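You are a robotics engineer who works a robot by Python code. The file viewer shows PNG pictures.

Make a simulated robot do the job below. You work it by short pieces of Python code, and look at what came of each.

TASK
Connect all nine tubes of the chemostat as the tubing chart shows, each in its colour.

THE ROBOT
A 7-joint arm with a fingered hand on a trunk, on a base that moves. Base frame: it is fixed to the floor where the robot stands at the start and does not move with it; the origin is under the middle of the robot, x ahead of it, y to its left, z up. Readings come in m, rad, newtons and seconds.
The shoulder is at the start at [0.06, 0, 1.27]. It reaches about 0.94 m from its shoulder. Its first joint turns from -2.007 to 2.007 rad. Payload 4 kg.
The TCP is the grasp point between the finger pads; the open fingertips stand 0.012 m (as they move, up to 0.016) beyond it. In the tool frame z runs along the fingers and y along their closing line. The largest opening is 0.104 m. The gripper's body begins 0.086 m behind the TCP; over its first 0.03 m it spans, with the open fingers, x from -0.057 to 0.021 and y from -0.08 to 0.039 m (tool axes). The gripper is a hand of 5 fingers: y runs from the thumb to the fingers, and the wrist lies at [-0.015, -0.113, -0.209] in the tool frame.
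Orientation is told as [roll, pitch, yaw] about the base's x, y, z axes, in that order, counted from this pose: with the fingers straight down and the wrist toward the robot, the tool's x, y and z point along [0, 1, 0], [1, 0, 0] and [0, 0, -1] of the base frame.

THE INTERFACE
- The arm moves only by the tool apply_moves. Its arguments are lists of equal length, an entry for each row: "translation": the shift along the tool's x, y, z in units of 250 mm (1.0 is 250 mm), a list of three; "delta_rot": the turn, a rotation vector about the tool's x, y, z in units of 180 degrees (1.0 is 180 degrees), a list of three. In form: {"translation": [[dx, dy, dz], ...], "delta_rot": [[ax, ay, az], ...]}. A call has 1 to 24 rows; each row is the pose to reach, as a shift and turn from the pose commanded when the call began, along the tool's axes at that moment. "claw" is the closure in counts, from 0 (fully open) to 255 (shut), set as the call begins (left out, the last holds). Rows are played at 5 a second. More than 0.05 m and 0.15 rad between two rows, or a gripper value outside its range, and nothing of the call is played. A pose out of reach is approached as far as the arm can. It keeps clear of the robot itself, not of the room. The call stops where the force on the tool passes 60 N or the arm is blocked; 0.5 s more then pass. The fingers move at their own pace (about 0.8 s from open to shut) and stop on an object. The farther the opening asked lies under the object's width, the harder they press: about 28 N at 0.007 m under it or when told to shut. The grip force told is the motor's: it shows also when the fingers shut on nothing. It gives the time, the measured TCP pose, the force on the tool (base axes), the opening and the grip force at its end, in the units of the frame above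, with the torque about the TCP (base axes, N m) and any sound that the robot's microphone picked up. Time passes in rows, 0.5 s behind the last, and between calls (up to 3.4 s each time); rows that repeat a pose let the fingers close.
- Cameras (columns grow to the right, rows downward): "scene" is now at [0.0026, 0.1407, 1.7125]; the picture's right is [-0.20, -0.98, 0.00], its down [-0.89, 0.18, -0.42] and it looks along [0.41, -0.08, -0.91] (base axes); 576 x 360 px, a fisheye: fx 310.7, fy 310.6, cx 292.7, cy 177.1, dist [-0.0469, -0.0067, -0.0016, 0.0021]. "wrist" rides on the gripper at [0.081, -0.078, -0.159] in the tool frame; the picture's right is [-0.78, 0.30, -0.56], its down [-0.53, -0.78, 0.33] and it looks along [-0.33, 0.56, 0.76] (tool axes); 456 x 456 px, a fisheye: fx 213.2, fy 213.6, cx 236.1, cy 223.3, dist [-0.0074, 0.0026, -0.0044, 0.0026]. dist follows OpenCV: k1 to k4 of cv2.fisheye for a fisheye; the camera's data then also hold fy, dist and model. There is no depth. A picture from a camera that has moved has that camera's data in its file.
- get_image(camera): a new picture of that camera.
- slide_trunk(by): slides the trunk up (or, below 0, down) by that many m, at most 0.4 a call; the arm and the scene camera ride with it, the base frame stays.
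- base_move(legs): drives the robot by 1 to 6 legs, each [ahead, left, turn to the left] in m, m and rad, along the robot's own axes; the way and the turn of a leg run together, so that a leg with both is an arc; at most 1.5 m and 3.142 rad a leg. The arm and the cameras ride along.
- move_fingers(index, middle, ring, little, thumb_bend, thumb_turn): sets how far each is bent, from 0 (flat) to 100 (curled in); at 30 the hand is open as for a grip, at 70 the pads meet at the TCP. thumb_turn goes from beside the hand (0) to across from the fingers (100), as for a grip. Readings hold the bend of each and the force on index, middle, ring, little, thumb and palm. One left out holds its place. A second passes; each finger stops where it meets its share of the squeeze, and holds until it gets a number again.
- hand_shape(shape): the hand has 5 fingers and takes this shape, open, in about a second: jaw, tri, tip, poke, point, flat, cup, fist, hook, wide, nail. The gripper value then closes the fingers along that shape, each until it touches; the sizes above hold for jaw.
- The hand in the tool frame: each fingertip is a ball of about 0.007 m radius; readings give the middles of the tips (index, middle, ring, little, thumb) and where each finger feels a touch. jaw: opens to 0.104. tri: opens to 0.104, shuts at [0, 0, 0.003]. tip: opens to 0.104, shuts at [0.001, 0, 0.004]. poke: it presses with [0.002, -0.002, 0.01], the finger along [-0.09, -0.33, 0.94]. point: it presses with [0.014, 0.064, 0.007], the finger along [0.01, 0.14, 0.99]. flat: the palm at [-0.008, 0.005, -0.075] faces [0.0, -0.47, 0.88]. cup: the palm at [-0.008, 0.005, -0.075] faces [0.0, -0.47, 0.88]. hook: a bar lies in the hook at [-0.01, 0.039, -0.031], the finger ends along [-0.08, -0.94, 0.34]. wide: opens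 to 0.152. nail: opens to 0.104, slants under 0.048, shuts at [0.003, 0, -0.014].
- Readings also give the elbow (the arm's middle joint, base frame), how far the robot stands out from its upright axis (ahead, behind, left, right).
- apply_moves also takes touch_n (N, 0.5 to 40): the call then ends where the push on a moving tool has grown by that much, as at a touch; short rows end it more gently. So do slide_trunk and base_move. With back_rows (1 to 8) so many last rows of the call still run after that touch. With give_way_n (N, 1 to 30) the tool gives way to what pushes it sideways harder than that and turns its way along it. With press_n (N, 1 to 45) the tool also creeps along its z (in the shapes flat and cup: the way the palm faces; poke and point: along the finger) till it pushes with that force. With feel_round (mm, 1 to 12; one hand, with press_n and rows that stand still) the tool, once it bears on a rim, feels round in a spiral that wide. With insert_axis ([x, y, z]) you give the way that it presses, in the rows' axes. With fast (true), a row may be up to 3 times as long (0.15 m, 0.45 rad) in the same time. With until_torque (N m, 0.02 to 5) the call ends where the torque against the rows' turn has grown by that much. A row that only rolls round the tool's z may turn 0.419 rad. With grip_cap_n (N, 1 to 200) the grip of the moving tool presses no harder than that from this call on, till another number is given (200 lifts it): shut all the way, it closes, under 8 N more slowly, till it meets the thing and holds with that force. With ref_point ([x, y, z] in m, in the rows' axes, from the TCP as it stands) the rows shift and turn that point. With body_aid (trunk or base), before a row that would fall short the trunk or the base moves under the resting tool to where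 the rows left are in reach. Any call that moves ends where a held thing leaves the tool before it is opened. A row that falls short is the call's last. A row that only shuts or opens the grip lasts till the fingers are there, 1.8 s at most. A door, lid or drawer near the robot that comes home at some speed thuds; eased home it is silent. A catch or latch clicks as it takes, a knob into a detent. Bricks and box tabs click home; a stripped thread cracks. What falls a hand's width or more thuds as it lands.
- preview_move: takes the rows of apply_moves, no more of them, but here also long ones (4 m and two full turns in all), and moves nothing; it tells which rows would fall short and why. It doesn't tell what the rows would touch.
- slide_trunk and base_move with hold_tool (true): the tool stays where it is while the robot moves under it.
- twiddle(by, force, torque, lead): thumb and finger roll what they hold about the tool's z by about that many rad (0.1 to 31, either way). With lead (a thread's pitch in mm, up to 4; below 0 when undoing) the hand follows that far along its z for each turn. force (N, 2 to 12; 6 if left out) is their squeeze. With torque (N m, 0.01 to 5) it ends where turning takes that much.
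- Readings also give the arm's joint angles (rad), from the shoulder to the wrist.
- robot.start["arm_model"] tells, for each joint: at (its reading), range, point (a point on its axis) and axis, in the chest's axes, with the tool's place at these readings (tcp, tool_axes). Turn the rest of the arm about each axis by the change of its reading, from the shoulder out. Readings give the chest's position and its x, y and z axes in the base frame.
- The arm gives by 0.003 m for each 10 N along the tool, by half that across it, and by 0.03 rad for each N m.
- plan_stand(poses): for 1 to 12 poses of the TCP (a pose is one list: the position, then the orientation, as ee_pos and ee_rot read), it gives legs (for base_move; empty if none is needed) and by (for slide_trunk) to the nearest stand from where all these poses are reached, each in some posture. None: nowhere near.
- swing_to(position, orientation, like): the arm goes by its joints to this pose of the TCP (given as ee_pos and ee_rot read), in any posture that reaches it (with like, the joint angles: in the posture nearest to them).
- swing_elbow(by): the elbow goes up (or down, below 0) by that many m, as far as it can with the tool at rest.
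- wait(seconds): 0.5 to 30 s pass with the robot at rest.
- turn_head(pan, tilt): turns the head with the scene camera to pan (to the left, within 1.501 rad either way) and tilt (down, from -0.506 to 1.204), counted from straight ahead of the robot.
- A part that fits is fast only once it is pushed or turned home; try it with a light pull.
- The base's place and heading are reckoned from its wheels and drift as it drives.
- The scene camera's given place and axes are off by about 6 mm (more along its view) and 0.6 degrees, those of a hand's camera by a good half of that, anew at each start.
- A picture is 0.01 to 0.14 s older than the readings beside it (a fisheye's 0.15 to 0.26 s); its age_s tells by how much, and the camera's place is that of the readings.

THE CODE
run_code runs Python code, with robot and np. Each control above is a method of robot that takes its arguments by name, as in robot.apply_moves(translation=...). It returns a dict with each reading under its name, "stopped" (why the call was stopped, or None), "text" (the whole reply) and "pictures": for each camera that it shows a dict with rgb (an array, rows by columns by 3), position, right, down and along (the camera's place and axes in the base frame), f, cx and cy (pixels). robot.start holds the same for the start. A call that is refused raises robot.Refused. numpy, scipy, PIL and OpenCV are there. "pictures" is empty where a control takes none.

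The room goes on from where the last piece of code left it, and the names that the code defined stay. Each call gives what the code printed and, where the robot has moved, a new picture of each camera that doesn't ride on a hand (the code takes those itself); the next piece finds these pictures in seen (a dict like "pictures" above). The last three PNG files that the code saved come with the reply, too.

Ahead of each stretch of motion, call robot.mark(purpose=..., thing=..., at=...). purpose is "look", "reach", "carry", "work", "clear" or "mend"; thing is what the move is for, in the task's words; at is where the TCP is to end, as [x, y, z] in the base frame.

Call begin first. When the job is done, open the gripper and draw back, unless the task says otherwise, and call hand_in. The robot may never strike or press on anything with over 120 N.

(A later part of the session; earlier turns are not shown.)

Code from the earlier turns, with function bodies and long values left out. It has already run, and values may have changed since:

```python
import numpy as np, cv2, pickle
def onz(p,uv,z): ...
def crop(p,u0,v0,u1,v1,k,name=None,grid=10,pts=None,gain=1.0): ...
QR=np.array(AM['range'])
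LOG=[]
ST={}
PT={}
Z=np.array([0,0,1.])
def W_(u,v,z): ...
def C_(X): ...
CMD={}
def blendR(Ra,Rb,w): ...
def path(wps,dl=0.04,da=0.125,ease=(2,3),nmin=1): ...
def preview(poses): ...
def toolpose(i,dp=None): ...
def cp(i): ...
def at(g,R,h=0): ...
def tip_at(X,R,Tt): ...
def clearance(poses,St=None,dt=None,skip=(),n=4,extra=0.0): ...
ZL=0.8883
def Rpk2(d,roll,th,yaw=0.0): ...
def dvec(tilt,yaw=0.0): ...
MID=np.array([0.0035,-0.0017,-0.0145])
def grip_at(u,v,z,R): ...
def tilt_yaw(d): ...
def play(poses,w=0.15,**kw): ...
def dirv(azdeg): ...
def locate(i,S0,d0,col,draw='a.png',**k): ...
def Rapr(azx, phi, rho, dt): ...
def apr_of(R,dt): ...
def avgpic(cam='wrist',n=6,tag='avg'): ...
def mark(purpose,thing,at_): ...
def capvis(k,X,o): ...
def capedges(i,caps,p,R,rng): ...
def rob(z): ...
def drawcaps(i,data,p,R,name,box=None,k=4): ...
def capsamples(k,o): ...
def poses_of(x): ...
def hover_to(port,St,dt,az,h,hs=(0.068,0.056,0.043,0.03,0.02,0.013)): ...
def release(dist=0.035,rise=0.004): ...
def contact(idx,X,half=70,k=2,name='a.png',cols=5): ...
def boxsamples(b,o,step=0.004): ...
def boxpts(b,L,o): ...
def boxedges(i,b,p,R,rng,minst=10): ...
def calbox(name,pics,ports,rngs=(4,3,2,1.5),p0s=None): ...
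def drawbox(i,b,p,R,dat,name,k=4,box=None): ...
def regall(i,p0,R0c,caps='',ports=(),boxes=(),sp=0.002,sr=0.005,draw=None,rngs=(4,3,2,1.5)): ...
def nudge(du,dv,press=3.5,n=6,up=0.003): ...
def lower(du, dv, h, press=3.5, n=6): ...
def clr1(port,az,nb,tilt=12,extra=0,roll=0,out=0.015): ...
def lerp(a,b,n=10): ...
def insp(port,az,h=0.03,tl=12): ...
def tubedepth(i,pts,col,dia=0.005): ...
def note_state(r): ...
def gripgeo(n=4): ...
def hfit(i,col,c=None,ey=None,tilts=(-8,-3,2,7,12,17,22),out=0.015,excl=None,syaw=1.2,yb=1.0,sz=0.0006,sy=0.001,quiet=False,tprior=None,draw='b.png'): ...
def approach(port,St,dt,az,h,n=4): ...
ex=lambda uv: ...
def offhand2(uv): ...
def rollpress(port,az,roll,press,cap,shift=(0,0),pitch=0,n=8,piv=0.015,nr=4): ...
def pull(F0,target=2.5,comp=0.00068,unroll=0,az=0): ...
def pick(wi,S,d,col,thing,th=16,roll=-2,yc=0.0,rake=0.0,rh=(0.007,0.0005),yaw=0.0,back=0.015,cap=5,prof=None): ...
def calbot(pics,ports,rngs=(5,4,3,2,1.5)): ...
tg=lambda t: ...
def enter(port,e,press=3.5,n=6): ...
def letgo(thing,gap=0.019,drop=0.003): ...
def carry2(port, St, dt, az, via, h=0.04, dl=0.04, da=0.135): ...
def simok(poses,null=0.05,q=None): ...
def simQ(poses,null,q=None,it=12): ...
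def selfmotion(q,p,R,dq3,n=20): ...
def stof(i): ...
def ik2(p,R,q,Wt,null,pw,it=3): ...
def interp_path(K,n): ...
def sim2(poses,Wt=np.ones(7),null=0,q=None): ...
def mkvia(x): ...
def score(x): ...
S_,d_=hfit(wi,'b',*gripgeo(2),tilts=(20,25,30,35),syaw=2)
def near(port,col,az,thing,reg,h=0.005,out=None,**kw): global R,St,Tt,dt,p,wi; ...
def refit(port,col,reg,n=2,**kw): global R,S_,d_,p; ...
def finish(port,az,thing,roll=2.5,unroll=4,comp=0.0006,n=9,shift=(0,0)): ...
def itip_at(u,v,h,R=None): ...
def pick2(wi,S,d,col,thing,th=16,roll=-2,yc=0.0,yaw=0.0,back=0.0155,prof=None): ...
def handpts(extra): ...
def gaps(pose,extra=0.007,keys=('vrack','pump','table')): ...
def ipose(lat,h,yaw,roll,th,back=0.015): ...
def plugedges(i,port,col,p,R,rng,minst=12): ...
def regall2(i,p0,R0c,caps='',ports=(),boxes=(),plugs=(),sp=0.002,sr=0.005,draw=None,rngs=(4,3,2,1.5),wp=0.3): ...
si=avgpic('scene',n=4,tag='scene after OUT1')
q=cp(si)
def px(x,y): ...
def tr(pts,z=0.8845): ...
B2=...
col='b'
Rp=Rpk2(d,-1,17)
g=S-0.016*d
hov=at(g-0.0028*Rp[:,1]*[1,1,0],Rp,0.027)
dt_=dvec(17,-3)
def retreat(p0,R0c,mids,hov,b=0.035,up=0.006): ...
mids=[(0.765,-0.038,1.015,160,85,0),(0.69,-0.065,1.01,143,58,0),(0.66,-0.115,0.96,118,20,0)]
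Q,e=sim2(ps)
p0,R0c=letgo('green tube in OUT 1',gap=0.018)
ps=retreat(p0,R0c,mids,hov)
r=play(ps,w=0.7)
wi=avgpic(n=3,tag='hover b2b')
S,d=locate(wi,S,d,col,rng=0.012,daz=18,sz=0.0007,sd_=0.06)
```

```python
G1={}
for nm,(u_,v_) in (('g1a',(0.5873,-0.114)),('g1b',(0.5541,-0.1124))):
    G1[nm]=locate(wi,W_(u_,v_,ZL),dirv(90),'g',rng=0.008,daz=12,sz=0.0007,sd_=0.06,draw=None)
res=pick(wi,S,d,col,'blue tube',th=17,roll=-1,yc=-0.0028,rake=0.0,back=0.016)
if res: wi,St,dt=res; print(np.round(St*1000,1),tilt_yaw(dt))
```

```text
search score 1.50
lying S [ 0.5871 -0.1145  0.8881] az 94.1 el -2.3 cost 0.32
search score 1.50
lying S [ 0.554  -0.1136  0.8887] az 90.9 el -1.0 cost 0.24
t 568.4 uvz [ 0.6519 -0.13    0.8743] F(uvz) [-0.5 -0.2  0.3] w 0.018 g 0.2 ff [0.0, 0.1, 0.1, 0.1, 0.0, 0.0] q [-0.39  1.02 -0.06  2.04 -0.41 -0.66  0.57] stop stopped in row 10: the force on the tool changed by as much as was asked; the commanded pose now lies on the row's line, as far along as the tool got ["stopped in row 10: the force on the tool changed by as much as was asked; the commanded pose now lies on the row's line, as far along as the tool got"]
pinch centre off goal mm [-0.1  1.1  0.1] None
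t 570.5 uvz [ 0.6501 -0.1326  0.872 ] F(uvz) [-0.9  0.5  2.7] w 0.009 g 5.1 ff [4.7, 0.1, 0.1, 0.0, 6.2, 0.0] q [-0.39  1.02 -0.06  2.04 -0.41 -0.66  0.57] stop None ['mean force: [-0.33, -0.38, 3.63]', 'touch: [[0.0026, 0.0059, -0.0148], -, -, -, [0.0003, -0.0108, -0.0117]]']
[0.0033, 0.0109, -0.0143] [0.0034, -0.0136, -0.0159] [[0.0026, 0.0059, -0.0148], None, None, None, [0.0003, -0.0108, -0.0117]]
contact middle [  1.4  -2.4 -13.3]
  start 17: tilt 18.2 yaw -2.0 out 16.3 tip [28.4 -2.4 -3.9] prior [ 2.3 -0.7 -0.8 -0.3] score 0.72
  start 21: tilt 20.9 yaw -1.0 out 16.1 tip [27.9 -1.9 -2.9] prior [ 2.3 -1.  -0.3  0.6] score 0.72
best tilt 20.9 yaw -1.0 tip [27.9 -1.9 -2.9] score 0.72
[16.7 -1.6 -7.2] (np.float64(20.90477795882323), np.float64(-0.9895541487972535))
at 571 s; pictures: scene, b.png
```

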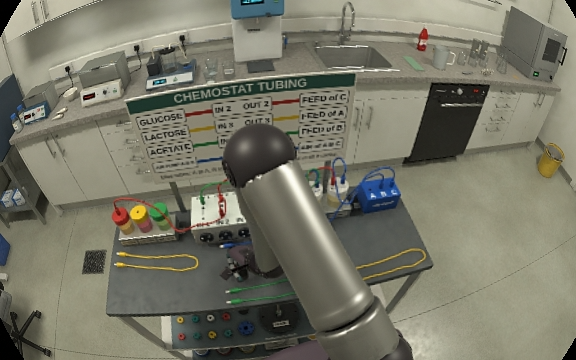

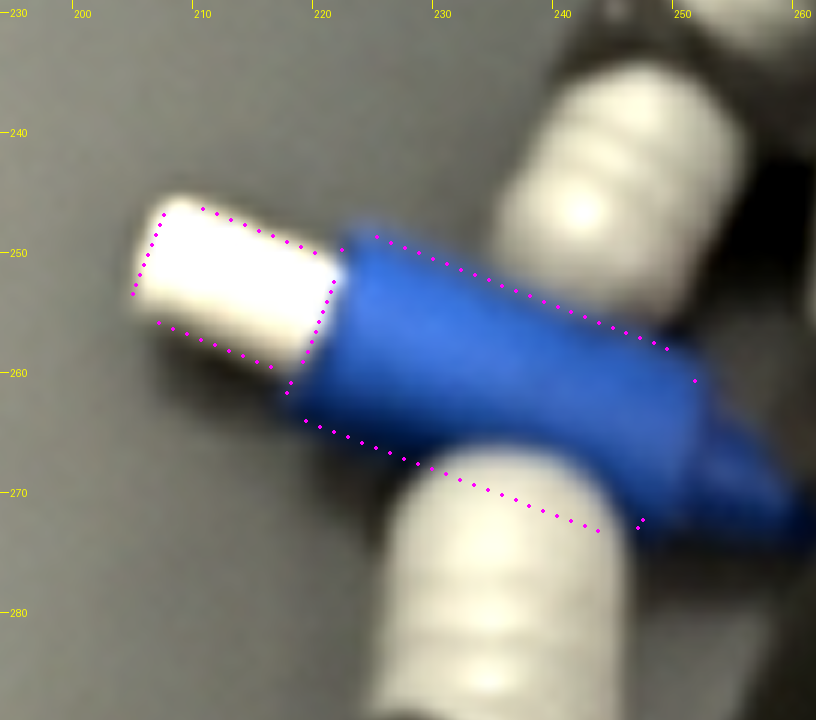

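```python
def onu(q,uv,u):
    o=np.array(q['position']); X=np.ravel(onz(q,np.array(uv),0.0)); dd=X-o; t=(u-C_(o)[0])/C_(dd)[0]; return C_(o+t*dd)
for u_ in (0.827,0.80):
    print(u_,[np.round(onu(q,px(*a),u_)[1:],3).tolist() for a in [(1212,225),(1190,202),(1150,212),(1110,238),(1085,268),(1045,305),(1005,340)]])
    print('   ',[np.round(onu(q,px(*a),u_)[1:],3).tolist() for a in [(1282,200),(1235,163),(1170,182),(1120,220),(1085,270),(1050,325),(1020,372)]])
AZ=-26; St_=MID+0.015*dt_
print(np.round(apr_of(CMD['R'],dt_),1))
via=[(0.06,0.648,-0.135,0.895,113,2,0),(0.2,0.63,-0.24,0.965,122,14,0),(0.42,0.585,-0.50,0.985,138,42,0),(0.60,0.575,-0.69,0.985,146,60,0),(0.72,0.64,-0.665,1.0,152,78,0),(0.88,0.765,-0.585,1.017,154,88,0)]
poses=carry2('PA',St_,dt_,AZ,via,h=0.02,dl=0.044)
print(len(poses)); clearance(poses,St_,dt_,n=6); Q,e=sim2(poses); print(np.round(Q[::2],2),e)
```

```text
0.827 [[-0.636, 1.005], [-0.618, 1.026], [-0.595, 1.023], [-0.575, 1.007], [-0.564, 0.986], [-0.545, 0.96], [-0.526, 0.936]]
    [[-0.677, 1.016], [-0.639, 1.051], [-0.603, 1.043], [-0.578, 1.02], [-0.565, 0.984], [-0.551, 0.943], [-0.539, 0.905]]
0.8 [[-0.618, 1.036], [-0.6, 1.056], [-0.578, 1.053], [-0.559, 1.038], [-0.549, 1.018], [-0.531, 0.993], [-0.512, 0.97]]
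    [[-0.656, 1.047], [-0.621, 1.079], [-0.585, 1.072], [-0.562, 1.05], [-0.549, 1.016], [-0.536, 0.976], [-0.525, 0.94]]
[112.    0.1   1.9]
start [112.    0.1   1.9] end mismatch 0.0 0.0
25
clearance: ['table/itip row0 10mm', 'plug PB/tprox row24 15mm', 'air/plugtip row24 19mm', 'vC/ipip row23 24mm', 'plug AC/ipip row23 32mm', 'plug PC/tprox row24 42mm']
[[-0.39  1.02 -0.06  2.04 -0.41 -0.66  0.57]
 [-0.38  0.88 -0.07  2.1  -0.47 -0.54  0.58]
 [-0.28  0.68 -0.13  2.24 -0.69 -0.49  0.51]
 [-0.18  0.6  -0.26  2.34 -0.85 -0.58  0.33]
 [-0.06  0.6  -0.42  2.4  -0.99 -0.74  0.09]
 [ 0.13  0.66 -0.56  2.39 -1.14 -0.95 -0.14]
 [ 0.33  0.78 -0.64  2.27 -1.27 -1.15 -0.3 ]
 [ 0.52  0.89 -0.68  2.07 -1.36 -1.3  -0.36]
 [ 0.68  0.99 -0.65  1.95 -1.34 -1.45 -0.57]
 [ 0.66  1.02 -0.53  1.95 -1.18 -1.52 -0.81]
 [ 0.54  1.   -0.42  1.97 -1.   -1.47 -0.92]
 [ 0.44  1.03 -0.32  1.86 -0.85 -1.37 -0.94]
 [ 0.44  1.11 -0.3   1.68 -0.82 -1.3  -0.88]] 1.16975856483022e-11
at 571 s; pictures: none, as the robot has not moved
```

```python
via=[(0.06,0.648,-0.135,0.895,113,2,0),(0.2,0.635,-0.24,0.965,122,14,0),(0.42,0.61,-0.50,0.995,138,42,0),(0.60,0.595,-0.70,0.995,146,60,0),(0.72,0.65,-0.67,1.005,152,78,0),(0.88,0.765,-0.585,1.017,154,88,0)]
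poses=carry2('PA',St_,dt_,AZ,via,h=0.021,dl=0.046,da=0.14)
print(len(poses)); clearance(poses,St_,dt_,n=4); Q,e=sim2(poses); print(np.round(Q.max(0),2),np.round(Q.min(0),2),QR[5]); preview(poses[:24])
```

```text
start [112.    0.1   1.9] end mismatch 0.0 0.0
24
clearance: ['table/itip row0 11mm', 'plug PB/tprox row23 15mm', 'air/plugtip row23 20mm', 'vC/ipip row22 24mm']
[ 0.69  1.12 -0.05  2.36 -0.41 -0.49  0.59] [-0.39  0.57 -0.64  1.64 -1.4  -1.47 -0.95] [-2.0071  2.0071]
24 rows; every row is in reach
fingertips at the last pose, as now bent (base frame): [[0.994, -0.24, 1.007], [0.955, -0.252, 1.029], [0.953, -0.255, 1.047], [0.951, -0.256, 1.06], [0.99, -0.264, 1.006]]
at 571 s; pictures: scene
```

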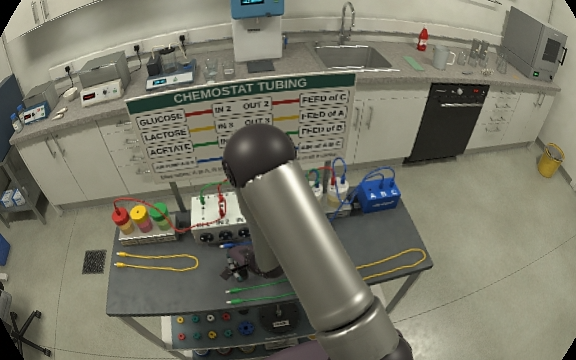

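```python
mark('carry','blue tube to AIR PUMP A',insp('PA',AZ,-0.012)[0])
r=play(poses,claw=255,grip_cap_n=13,w=0.7)
wi=avgpic(n=4,tag='over PA'); crop(cp(wi),0,0,456,456,2,'w.png')
if r['gripper_opening' if 'gripper_opening' in r else [k for k in r if 'open' in k or 'width' in k][0]]>0.004:
    St,dt=hfit(wi,'b',*gripgeo(2),tilts=(10,18,26))
```

```text
t 576.3 uvz [ 0.8414 -0.6112  1.0044] F(uvz) [-0.6  0.2  0.4] w 0.007 g 12.6 ff [11.0, 0.0, 0.1, 0.0, 11.1, 0.0] q [ 0.48  1.11 -0.26  1.65 -0.85 -1.26 -0.89] stop None ['touch: [[0.0045, 0.0056, -0.0147], -, -, -, [0.0032, -0.008, -0.015]]']
   err mm [ 0.6 -3.1  2.6] mrad [ 0.5 -2.   3.5]
  start 10: tilt 12.8 yaw -0.4 out 15.2 tip [29.1 -2.3 -7.1] prior [0.9 0.4 0.9 0. ] score 0.33
  start 18: tilt 12.6 yaw -0.5 out 15.2 tip [29.1 -2.4 -7.2] prior [0.9 0.4 0.8 0. ] score 0.33
  start 26: tilt 12.8 yaw -0.5 out 15.2 tip [29.1 -2.4 -7.1] prior [0.9 0.4 0.8 0. ] score 0.32
best tilt 12.8 yaw -0.5 tip [29.1 -2.4 -7.1] score 0.32
at 579 s; pictures: scene, w.png, b.png
```

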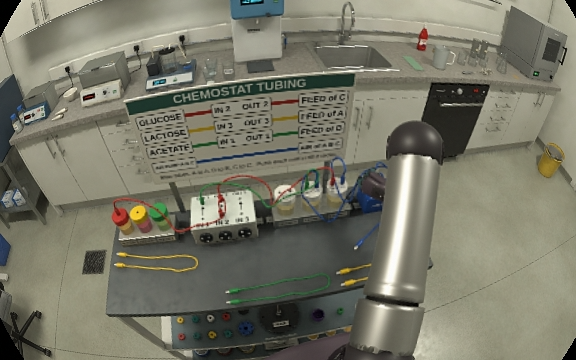

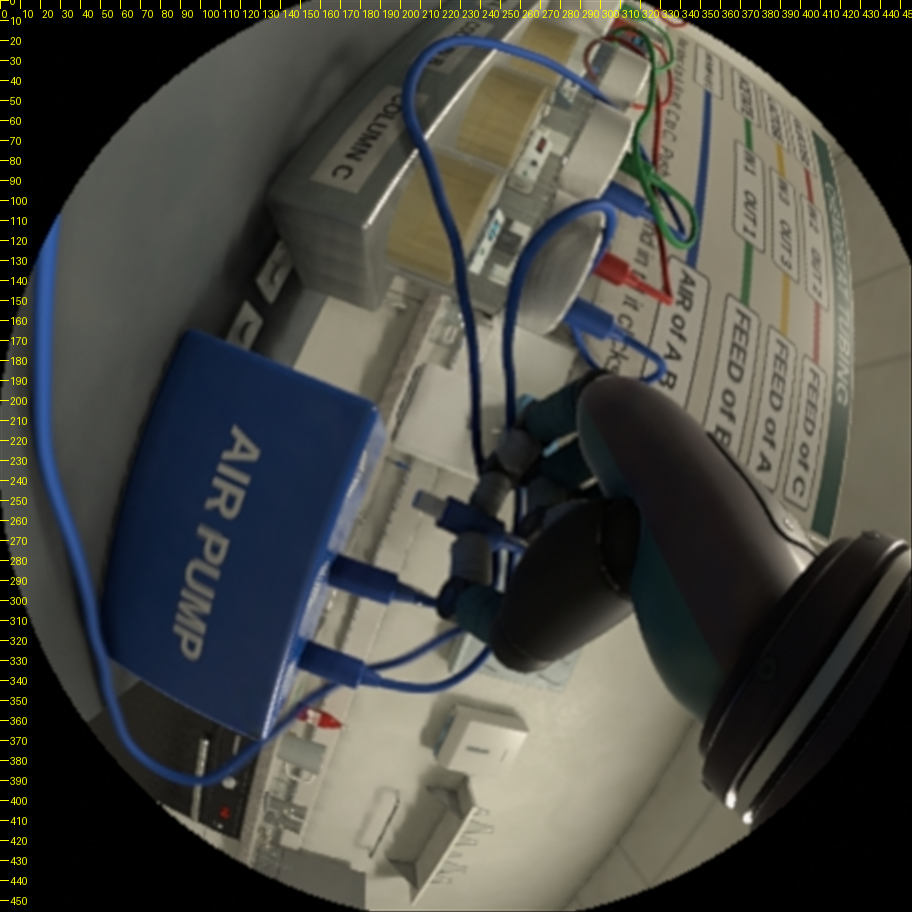

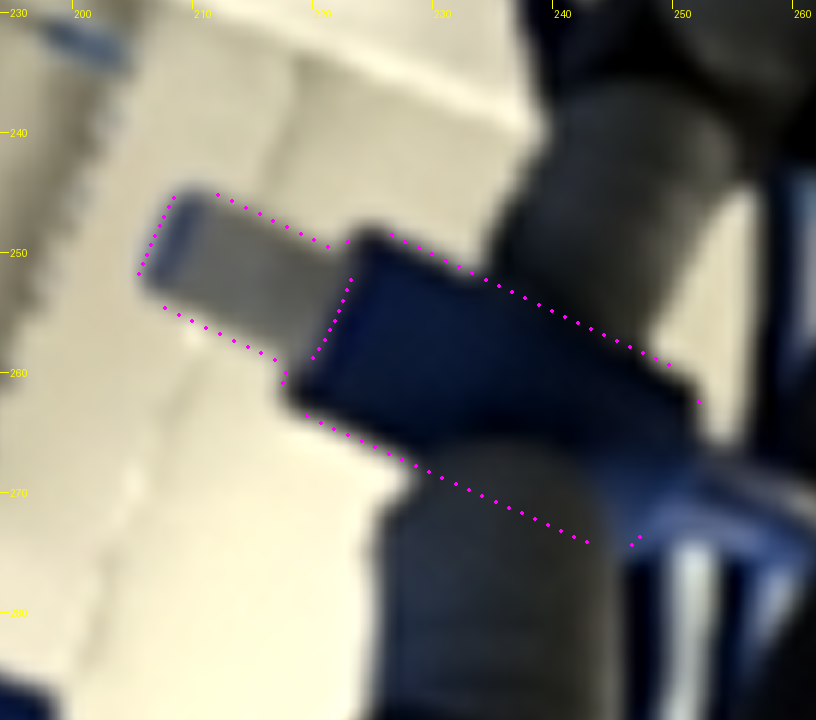

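```python
PL=[('PB','b'),('PC','b')]
pa,Ra=regall2(wi,CMD['p'],CMD['R'],'',(),['air'])
p,R=regall2(wi,CMD['p'],CMD['R'],'',(),['air'],PL,draw='a.png')
pb,Rb=regall2(wi,CMD['p'],CMD['R'],'BC',(),['air'],PL)
Tt=St+0.012*dt
for pp,RR in ((pa,Ra),(p,R),(pb,Rb)): print(np.round(C_(pp+RR@Tt-PT['PA'])*1000,1),np.round(C_(RR@dt),3))
_p,_R=CMD['p'].copy(),CMD['R'].copy(); CMD['p']=p.copy(); CMD['R']=blendR(CMD['R'],R,0.7)
ps=approach('PA',St,dt,AZ,0.005); fin=tip_at(PT['PA']-0.012*Z,ps[-1][1],Tt); clearance(ps+[fin],n=5); CMD['p'],CMD['R']=_p,_R
print('camera at end',C_(fin[0]+fin[1]@np.array([0.081,-0.078,-0.159])))
si=avgpic('scene',n=3,tag='scene over PA'); crop(cp(si),260,150,420,300,7,'b.png',grid=20,gain=1.1)
```

```text
regall2 shift [0.7 0.9 0. ] mrad [-9.4  5.8 -3.4] sd [0.48 0.21 0.18] cost 0.82 n 85 {}
regall2 shift [ 0.9 -0.7  1.3] mrad [5.3 2.4 5.1] sd [0.46 0.1  0.14] cost 0.83 n 152 {}
regall2 shift [ 1.  -0.3  0.1] mrad [-6.4  1.   4.7] sd [0.17 0.07 0.09] cost 0.91 n 195 {}
[ 1.  -0.7 23.2] [-0.05   0.063 -0.997]
[ 1.2 -2.  24.5] [-0.048  0.077 -0.996]
[ 1.3 -1.9 23.2] [-0.046  0.066 -0.997]
clearance: ['air/itip row5 7mm', 'plug PB/tprox row2 11mm', 'table/cam row5 16mm', 'vC/ipip row3 25mm', 'plug AC/ipip row3 35mm']
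camera at end [ 0.6502 -0.6005  0.9249]
at 583 s; pictures: a.png, b.png
```

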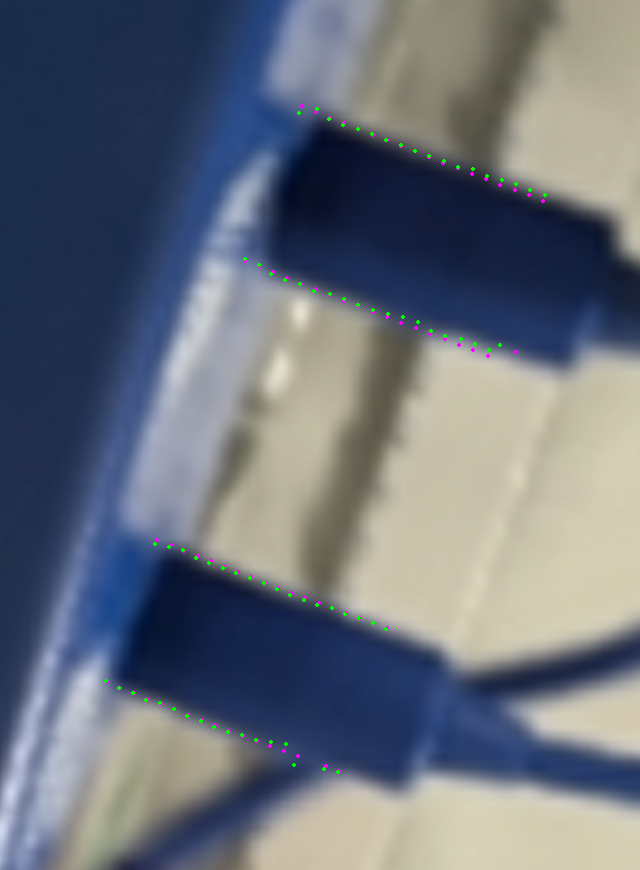

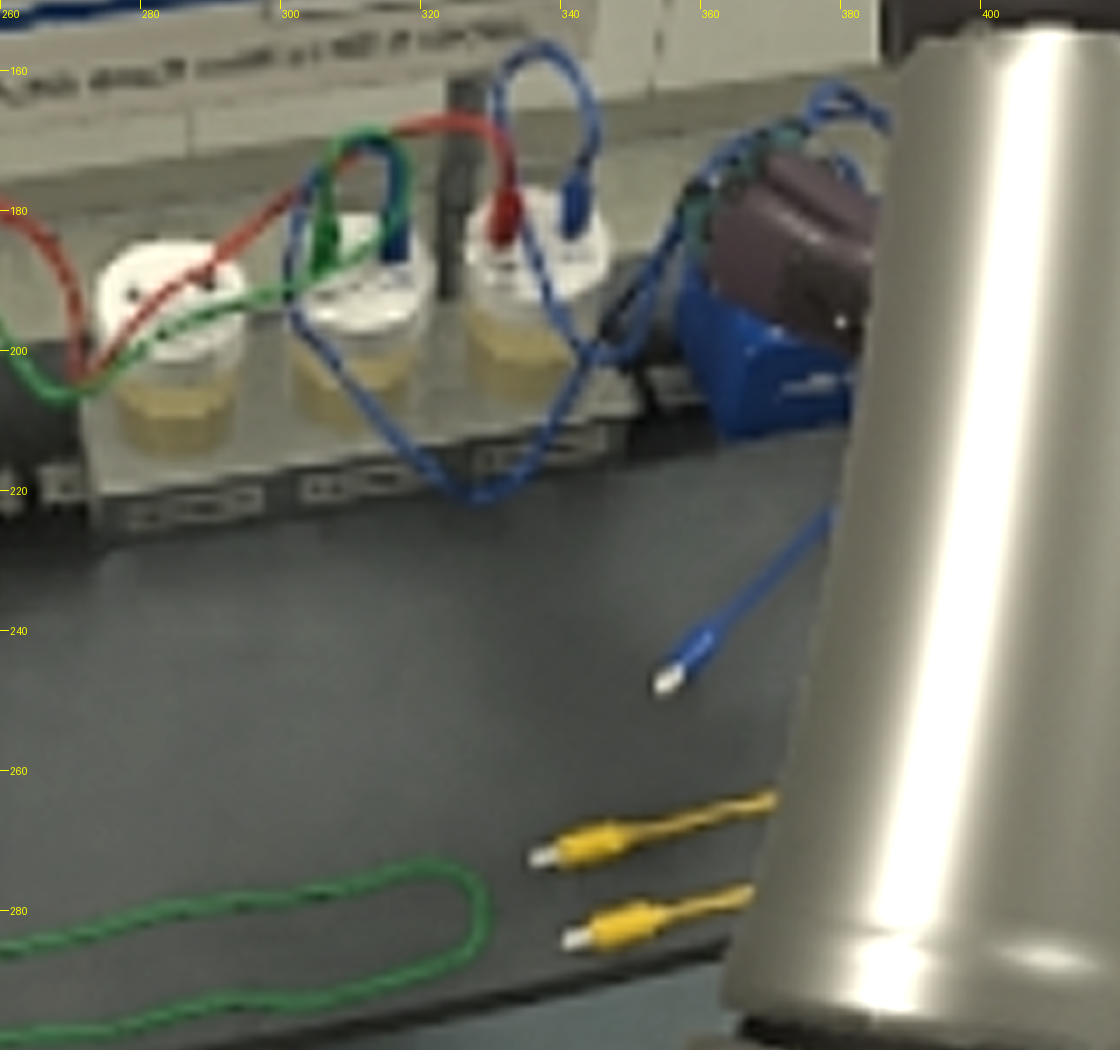

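```python
def refit2(port,col,caps='',ports=(),boxes=(),plugs=(),n=2,**kw):
    global p,R,S_,d_
    p,R=regall2(wi,CMD['p'],CMD['R'],caps,ports,boxes,plugs,draw='a.png'); c_,e_=gripgeo(n); print(np.round(c_*1000,1),np.round(e_,3)); t=tilt_yaw(dt)[0]
    S_,d_=hfit(wi,col,c_,e_,tilts=(t-4,t,t+3),out=(St-c_)@dt,**kw); print('tip-port',C_(p+R@(S_+0.012*d_)-PT[port])*1000,C_(R@d_))
p,R=pb,Rb
r=near('PA','b',AZ,'blue tube into AIR PUMP A',None)
refit2('PA','b','BC',(),['air'],PL)
pa,Ra=regall2(wi,CMD['p'],CMD['R'],'',(),['air']); print(np.round(C_(pa+Ra@(S_+0.012*d_)-PT['PA'])*1000,1))
pa,Ra=regall2(wi,CMD['p'],CMD['R'],'BC',(),['air']); print(np.round(C_(pa+Ra@(S_+0.012*d_)-PT['PA'])*1000,1))
```

```text
clearance: ['air/itip row5 7mm', 'plug PB/tprox row2 11mm', 'table/cam row5 16mm']
t 584.2 uvz [ 0.8398 -0.6053  0.9872] F(uvz) [ 1.2 -0.9  0.3] w 0.007 g 13.1 ff [11.4, 0.0, 0.1, 0.0, 11.6, 0.0] q [ 0.46  1.17 -0.25  1.64 -0.79 -1.32 -1.02] stop None ['touch: [[0.0037, 0.0049, -0.0131], -, -, -, [0.0027, -0.008, -0.015]]']
   err mm [0.1 1.6 0.7] mrad [-0.1  2.2 -3.5]
regall2 shift [ 0.2  1.1 -1. ] mrad [-4.7  6.7  2.7] sd [0.17 0.05 0.15] cost 0.76 n 169 {}
[  3.5  -1.4 -14.4] [0.071 0.997 0.04 ]
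  start 8: tilt 10.9 yaw -0.7 out 14.4 tip [29.4 -2.6 -8.4] prior [0.3 0.6 2.3 0. ] score 0.71
  start 12: tilt 10.5 yaw -0.8 out 14.4 tip [29.4 -2.7 -8.5] prior [0.3 0.7 2.2 0. ] score 0.70
  start 15: tilt 10.8 yaw -0.8 out 14.4 tip [29.4 -2.7 -8.4] prior [0.3 0.6 2.2 0. ] score 0.71
best tilt 10.5 yaw -0.8 tip [29.4 -2.7 -8.5] score 0.70
tip-port [-1.4351  1.3088  4.1282] [-0.0449  0.0082 -0.999 ]
regall2 shift [-1.3  2.4 -0.5] mrad [-3.5 -1.4 -1.6] sd [0.55 0.19 0.24] cost 0.53 n 61 {}
[-2.7  2.7  4.5]
regall2 shift [-0.6  2.3 -0.7] mrad [-3.8  2.5 -6. ] sd [0.2  0.12 0.19] cost 0.63 n 102 {}
[-2.1  2.6  4.4]
at 586 s; pictures: scene, w.png, a.png, b.png
```

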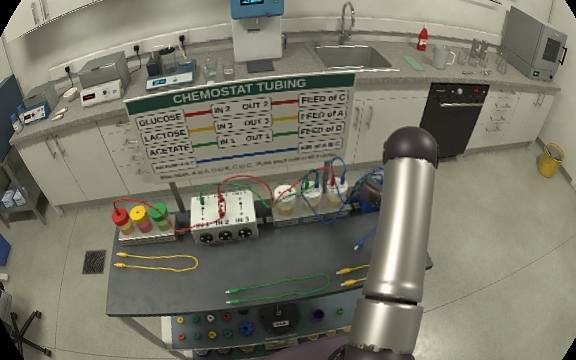

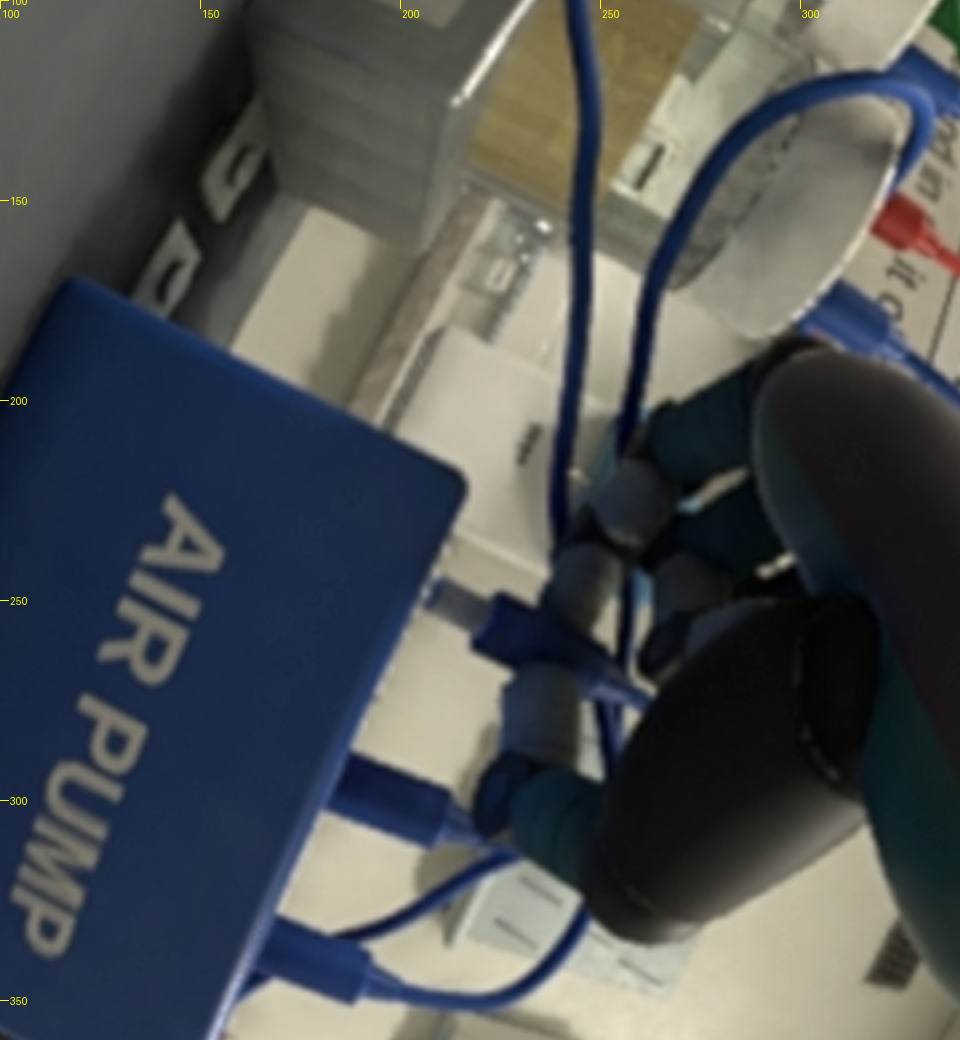

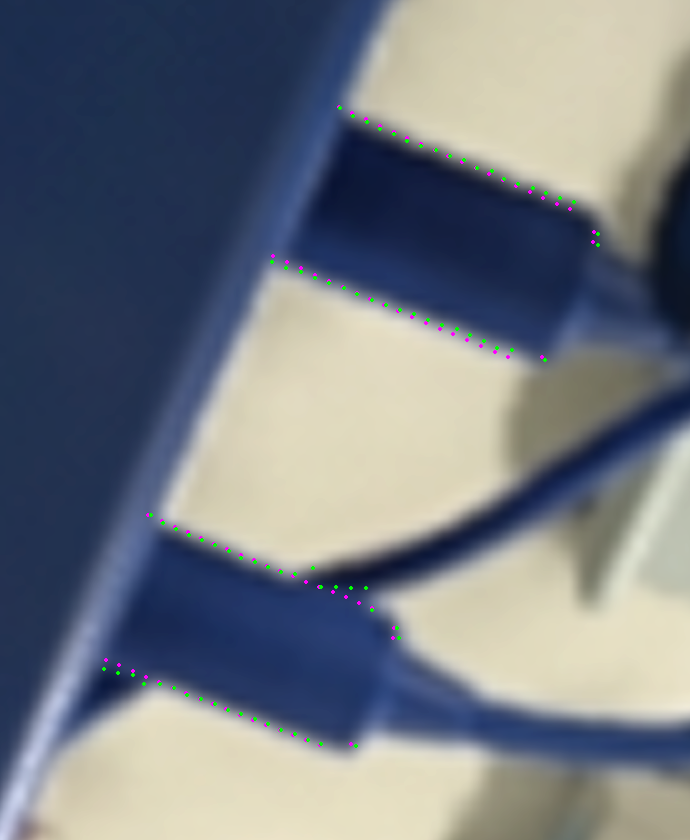

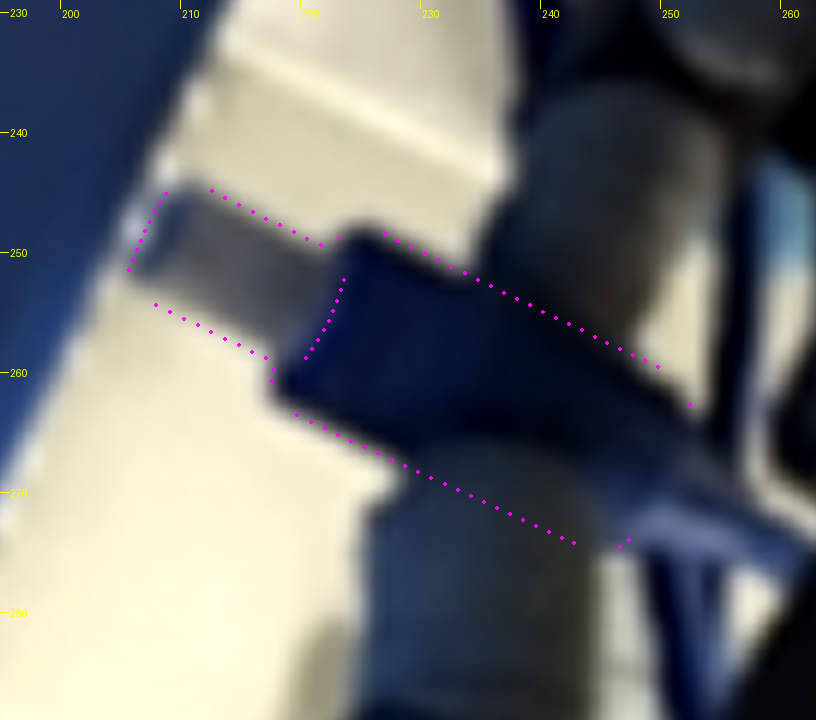

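```python
St=(St+S_)/2; dt=(dt+d_)/np.linalg.norm(dt+d_); Tt=St+0.012*dt
print(C_(p+R@Tt-PT['PA'])*1000)
dep=enter('PA',np.array([-0.001,0.0015,0.0042]))
if dep>0.0025: r=finish('PA',AZ,'blue tube in AIR PUMP A',roll=4)
wi=avgpic(n=2,tag='PA in'); crop(cp(wi),100,100,340,360,4,'w.png',grid=50,gain=1.1)
```

```text
[-0.7019  1.1308  4.1076]
t 587.5 uvz [ 0.8414 -0.6064  0.9808] F(uvz) [-0.4 -0.1  3.7] w 0.007 g 13.5 ff [11.7, 0.1, 0.0, 0.0, 11.6, 0.1] q [ 0.47  1.19 -0.25  1.63 -0.79 -1.32 -1.02] stop None ['mean force: [-0.12, 0.03, 4.65]', 'touch: [[0.0038, 0.0049, -0.0135], -, -, -, [0.0031, -0.0084, -0.0149]]']
depth by readings 2.2 mm [0.0046, 0.0092, -0.0141] [0.0024, -0.0134, -0.015] None
at 588 s; pictures: scene, w.png
```

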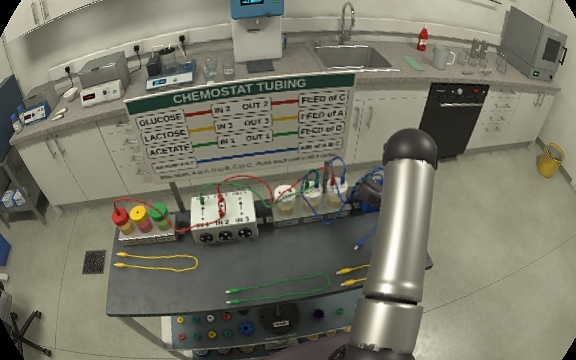

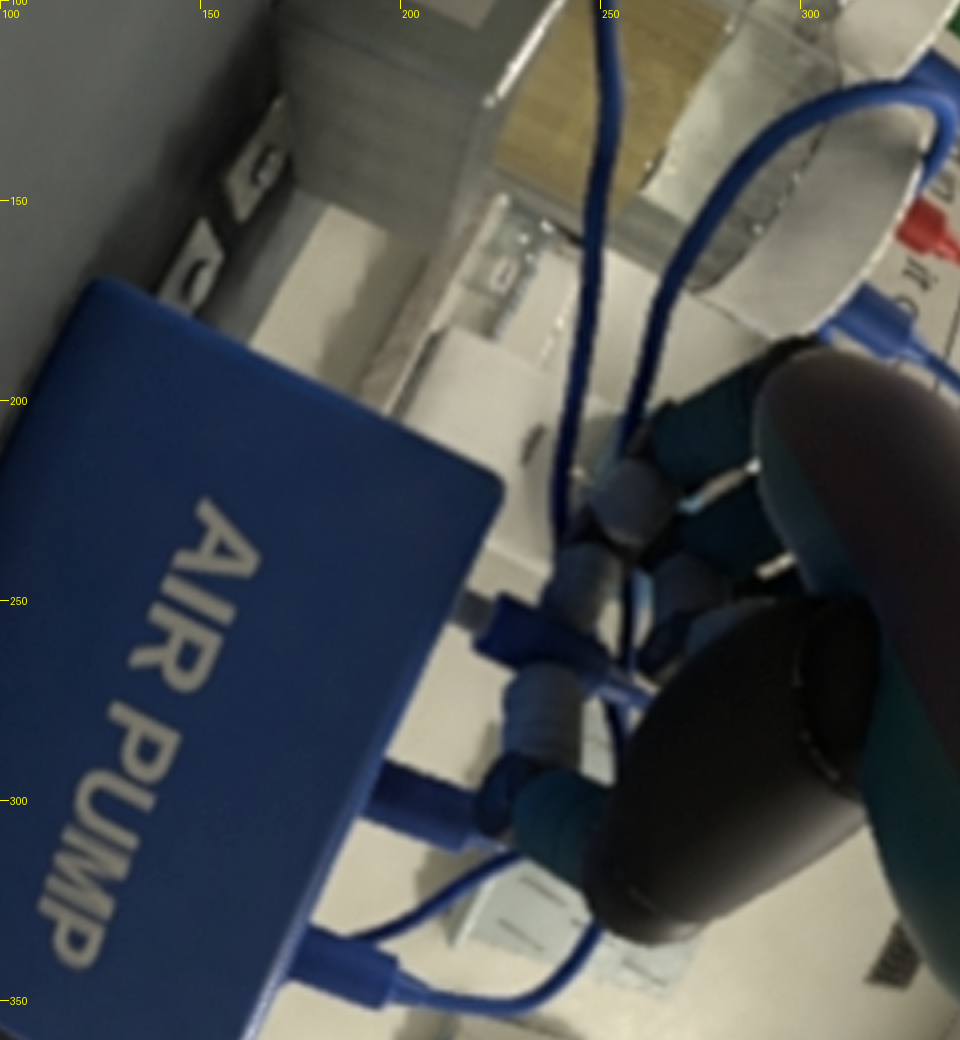

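```python
_S,_d=St.copy(),dt.copy()
refit2('PA','b','BC',(),['air'],PL,n=1)
print('with the earlier grip',C_(p+R@Tt-PT['PA'])*1000)
```

```text
regall2 shift [0.7 0.7 2.7] mrad [-2.5  1.4  1.3] sd [0.15 0.04 0.13] cost 0.64 n 159 {}
[  3.4  -1.7 -14.2] [0.097 0.995 0.04 ]
  start 7: tilt 7.2 yaw -3.2 out 14.5 tip [ 29.7  -3.6 -10.3] prior [ 0.8 -0.2  1.4  0. ] score 1.00
  start 11: tilt 7.0 yaw -3.1 out 14.5 tip [ 29.8  -3.6 -10.4] prior [ 0.7 -0.2  1.4  0. ] score 0.96
  start 14: tilt 7.2 yaw -3.2 out 14.5 tip [ 29.7  -3.6 -10.3] prior [ 0.8 -0.2  1.4  0. ] score 1.01
best tilt 7.0 yaw -3.1 tip [ 29.8  -3.6 -10.4] score 0.96
tip-port [-1.8937 -0.531  -1.1787] [-0.1119  0.001  -0.9937]
with the earlier grip [ 0.9444 -0.6783 -1.2292]
at 588 s; pictures: a.png, b.png
```

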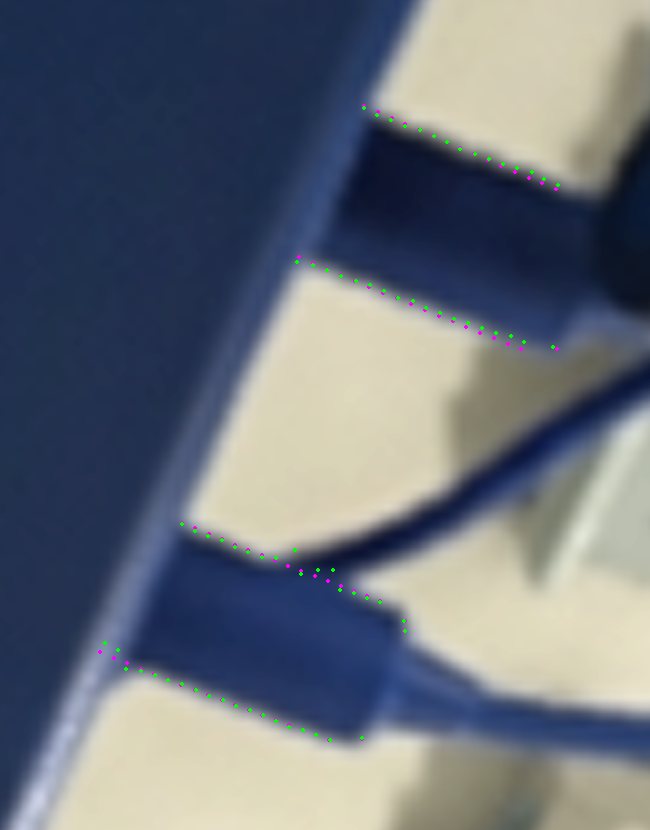

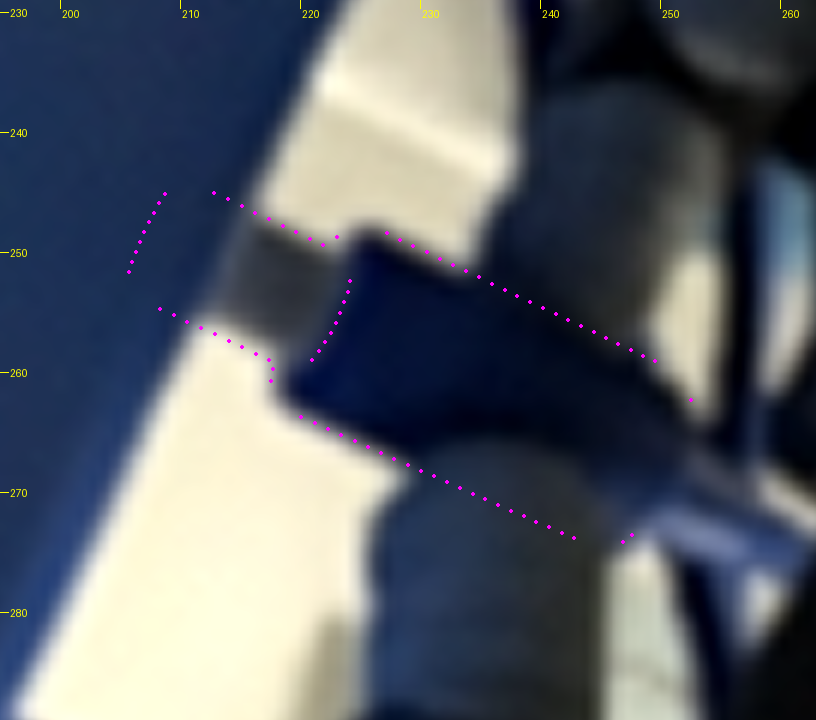

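```python
r=rollpress('PA',AZ,2,7,14,n=6)
wi=avgpic(n=3,tag='PA ease'); refit2('PA','b','BC',(),['air'],PL,n=1)
print('with the earlier grip',C_(p+R@Tt-PT['PA'])*1000)
```

```text
t 589.0 uvz [ 0.8409 -0.6065  0.9822] F(uvz) [ 0.7 -0.2  6.6] w 0.0068 g 14.1 ff [12.8, 0.0, 0.0, 0.0, 12.6, 0.0] q [ 0.48  1.2  -0.24  1.61 -0.79 -1.34 -1.  ] stop None ['mean force: [0.33, -0.11, 6.02]', 'touch: [[0.0038, 0.0052, -0.0138], -, -, -, [0.002, -0.008, -0.0151]]']
sank -1.3 [0.0046, 0.0092, -0.0141] [0.0018, -0.0131, -0.0164] M about grip uvz [ 0.052  0.013 -0.009] heard None
regall2 shift [-0.6  1.8 -2.8] mrad [ 3.9  5.1 -7.5] sd [0.12 0.05 0.13] cost 0.82 n 165 {}
[  2.9  -1.4 -14.4] [0.124 0.987 0.102]
  start 7: tilt 9.2 yaw -5.0 out 14.0 tip [28.5 -4.6 -9.5] prior [0.3 0.2 1.7 0. ] score 1.06
  start 11: tilt 9.5 yaw -5.3 out 14.1 tip [28.5 -4.6 -9.4] prior [0.4 0.  1.4 0. ] score 1.04
  start 14: tilt 9.1 yaw -4.9 out 14.0 tip [28.5 -4.6 -9.5] prior [0.3 0.2 1.7 0. ] score 1.10
best tilt 9.5 yaw -5.3 tip [28.5 -4.6 -9.4] score 1.04
tip-port [-2.2228  0.229  -1.0775] [-0.0773 -0.0148 -0.9969]
with the earlier grip [-0.0359  1.5138 -2.0495]
at 589 s; pictures: scene, a.png, b.png
```

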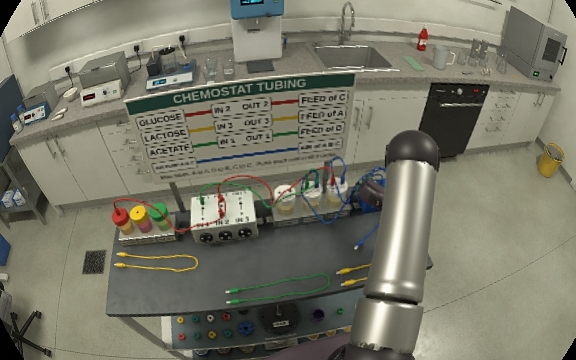

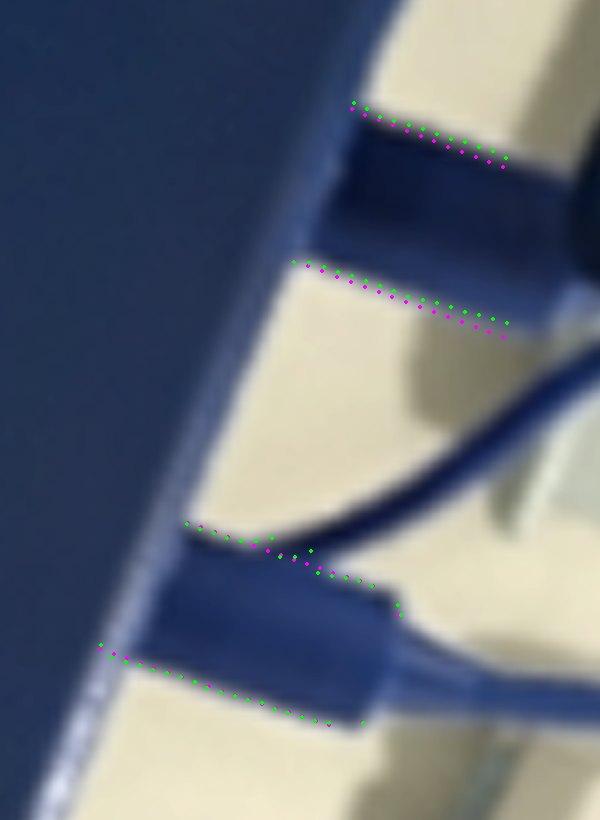

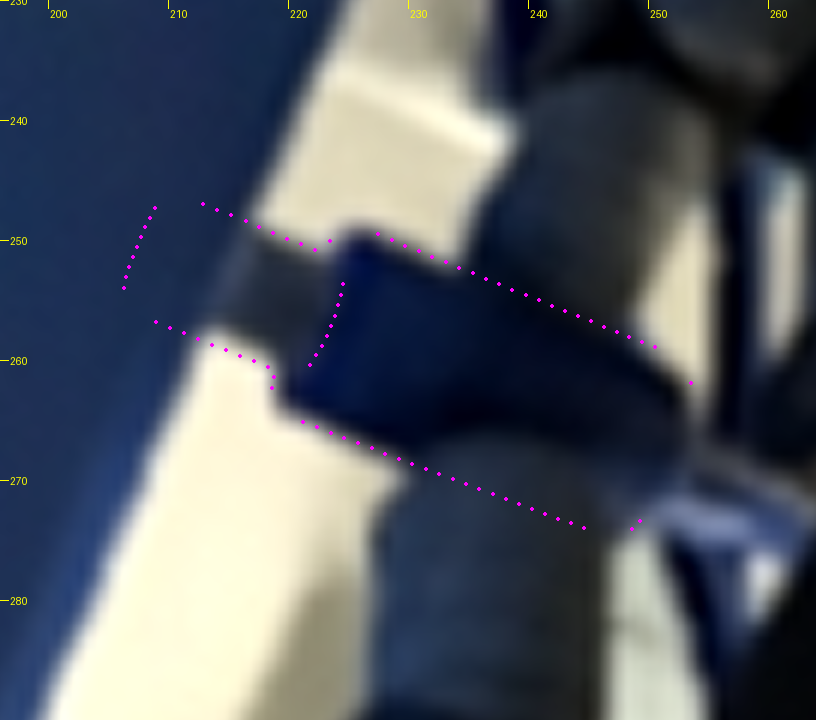

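```python
for j,l in enumerate(LOG):
    t=l.get('tag','')
    if any(k in t for k in ('PB','PC','PA','AB','AC')) :
        st=l['st']; print(j,t,l.get('cam',''),'t',st.get('time'),'F',np.round(C_(np.array(st['contact_force'])),1),np.round(C_(toolpose(j)[0]),4))
```

```text
19 hover PC scene t 26.1 F [-0.2 -0.7 -0.2] [ 0.5779 -0.4457  1.2182]
20 hover PC wrist t 26.1 F [-0.2 -0.7 -0.2] [ 0.8206 -0.6797  0.9942]
169 hover AC wrist t 313.9 F [-0.   0.5  0.9] [ 0.8385 -0.4988  1.1119]
172 AC near wrist t 316.0 F [ 0.2 -0.2  0.1] [ 0.8435 -0.4905  1.0469]
173 AC set wrist t 318.6 F [-0.4  1.1  2.7] [ 0.8439 -0.4911  1.0331]
174 AC home wrist t 320.8 F [-2.1 -0.8 18.7] [ 0.8438 -0.4911  1.0214]
176 after AC wrist t 326.7 F [-0.3 -0.7 -0.3] [ 0.6998 -0.5916  1.0587]
182 PC high wrist t 354.0 F [-0.1  0.1 -0.1] [ 0.8405 -0.6787  1.0227]
183 PC near wrist t 355.6 F [-1.   0.5  0.5] [ 0.8435 -0.6761  0.9923]
184 PC set wrist t 357.9 F [ 0.1 -0.2  3.9] [ 0.8417 -0.6744  0.9838]
185 PC set2 wrist t 360.4 F [0.3 0.5 4.5] [ 0.8427 -0.6759  0.9826]
186 PC lifted wrist t 361.3 F [-0.   0.4  0.1] [ 0.8434 -0.6781  0.9864]
188 PC set3 wrist t 363.4 F [-1.  -0.   3.9] [ 0.8429 -0.6773  0.9792]
189 PC home wrist t 365.7 F [-2.6  0.7 19.1] [ 0.8427 -0.6769  0.9719]
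190 PC home wrist t 365.7 F [-2.6  0.7 19.1] [ 0.8427 -0.6769  0.9719]
191 PC home2 wrist t 367.5 F [-0.6  0.9 22.3] [ 0.8423 -0.6765  0.9689]
192 PC home2 wrist t 367.5 F [-0.6  0.9 22.3] [ 0.8423 -0.6765  0.9689]
193 PC rolled wrist t 369.1 F [-0.1 -0.3 10.6] [ 0.8425 -0.6777  0.969 ]
194 PC home3 wrist t 371.0 F [-1.7  0.5 20.3] [ 0.8416 -0.679   0.9634]
225 AB high wrist t 454.1 F [-0.4 -0.5 -0.2] [ 0.8437 -0.4219  1.0649]
226 AB near wrist t 455.9 F [-0.1 -0.4  0.2] [ 0.8423 -0.4176  1.0365]
227 AB set wrist t 460.4 F [-2.9 -2.  17.4] [ 0.8421 -0.42    1.015 ]
231 PB high wrist t 477.0 F [-0.6  0.7  0.6] [ 0.8441 -0.6475  1.0141]
232 PB near wrist t 481.0 F [ 0.   0.3 -0.5] [ 0.8404 -0.6472  0.9846]
233 PB set wrist t 491.7 F [-4.1 -0.4 17.4] [ 0.8403 -0.6465  0.9646]
259 over PA wrist t 576.3 F [-0.6  0.2  0.4] [ 0.8418 -0.61    1.003 ]
260 scene over PA scene t 576.3 F [-0.6  0.2  0.4] [ 0.5842 -0.4234  1.272 ]
261 PA near wrist t 584.2 F [ 1.2 -0.9  0.3] [ 0.8392 -0.6044  0.9865]
262 PA in wrist t 587.5 F [-0.4 -0.1  3.7] [ 0.8406 -0.6066  0.9815]
263 PA ease wrist t 589.0 F [ 0.7 -0.2  6.6] [ 0.8407 -0.6056  0.9817]
at 589 s; pictures: none, as the robot has not moved
```

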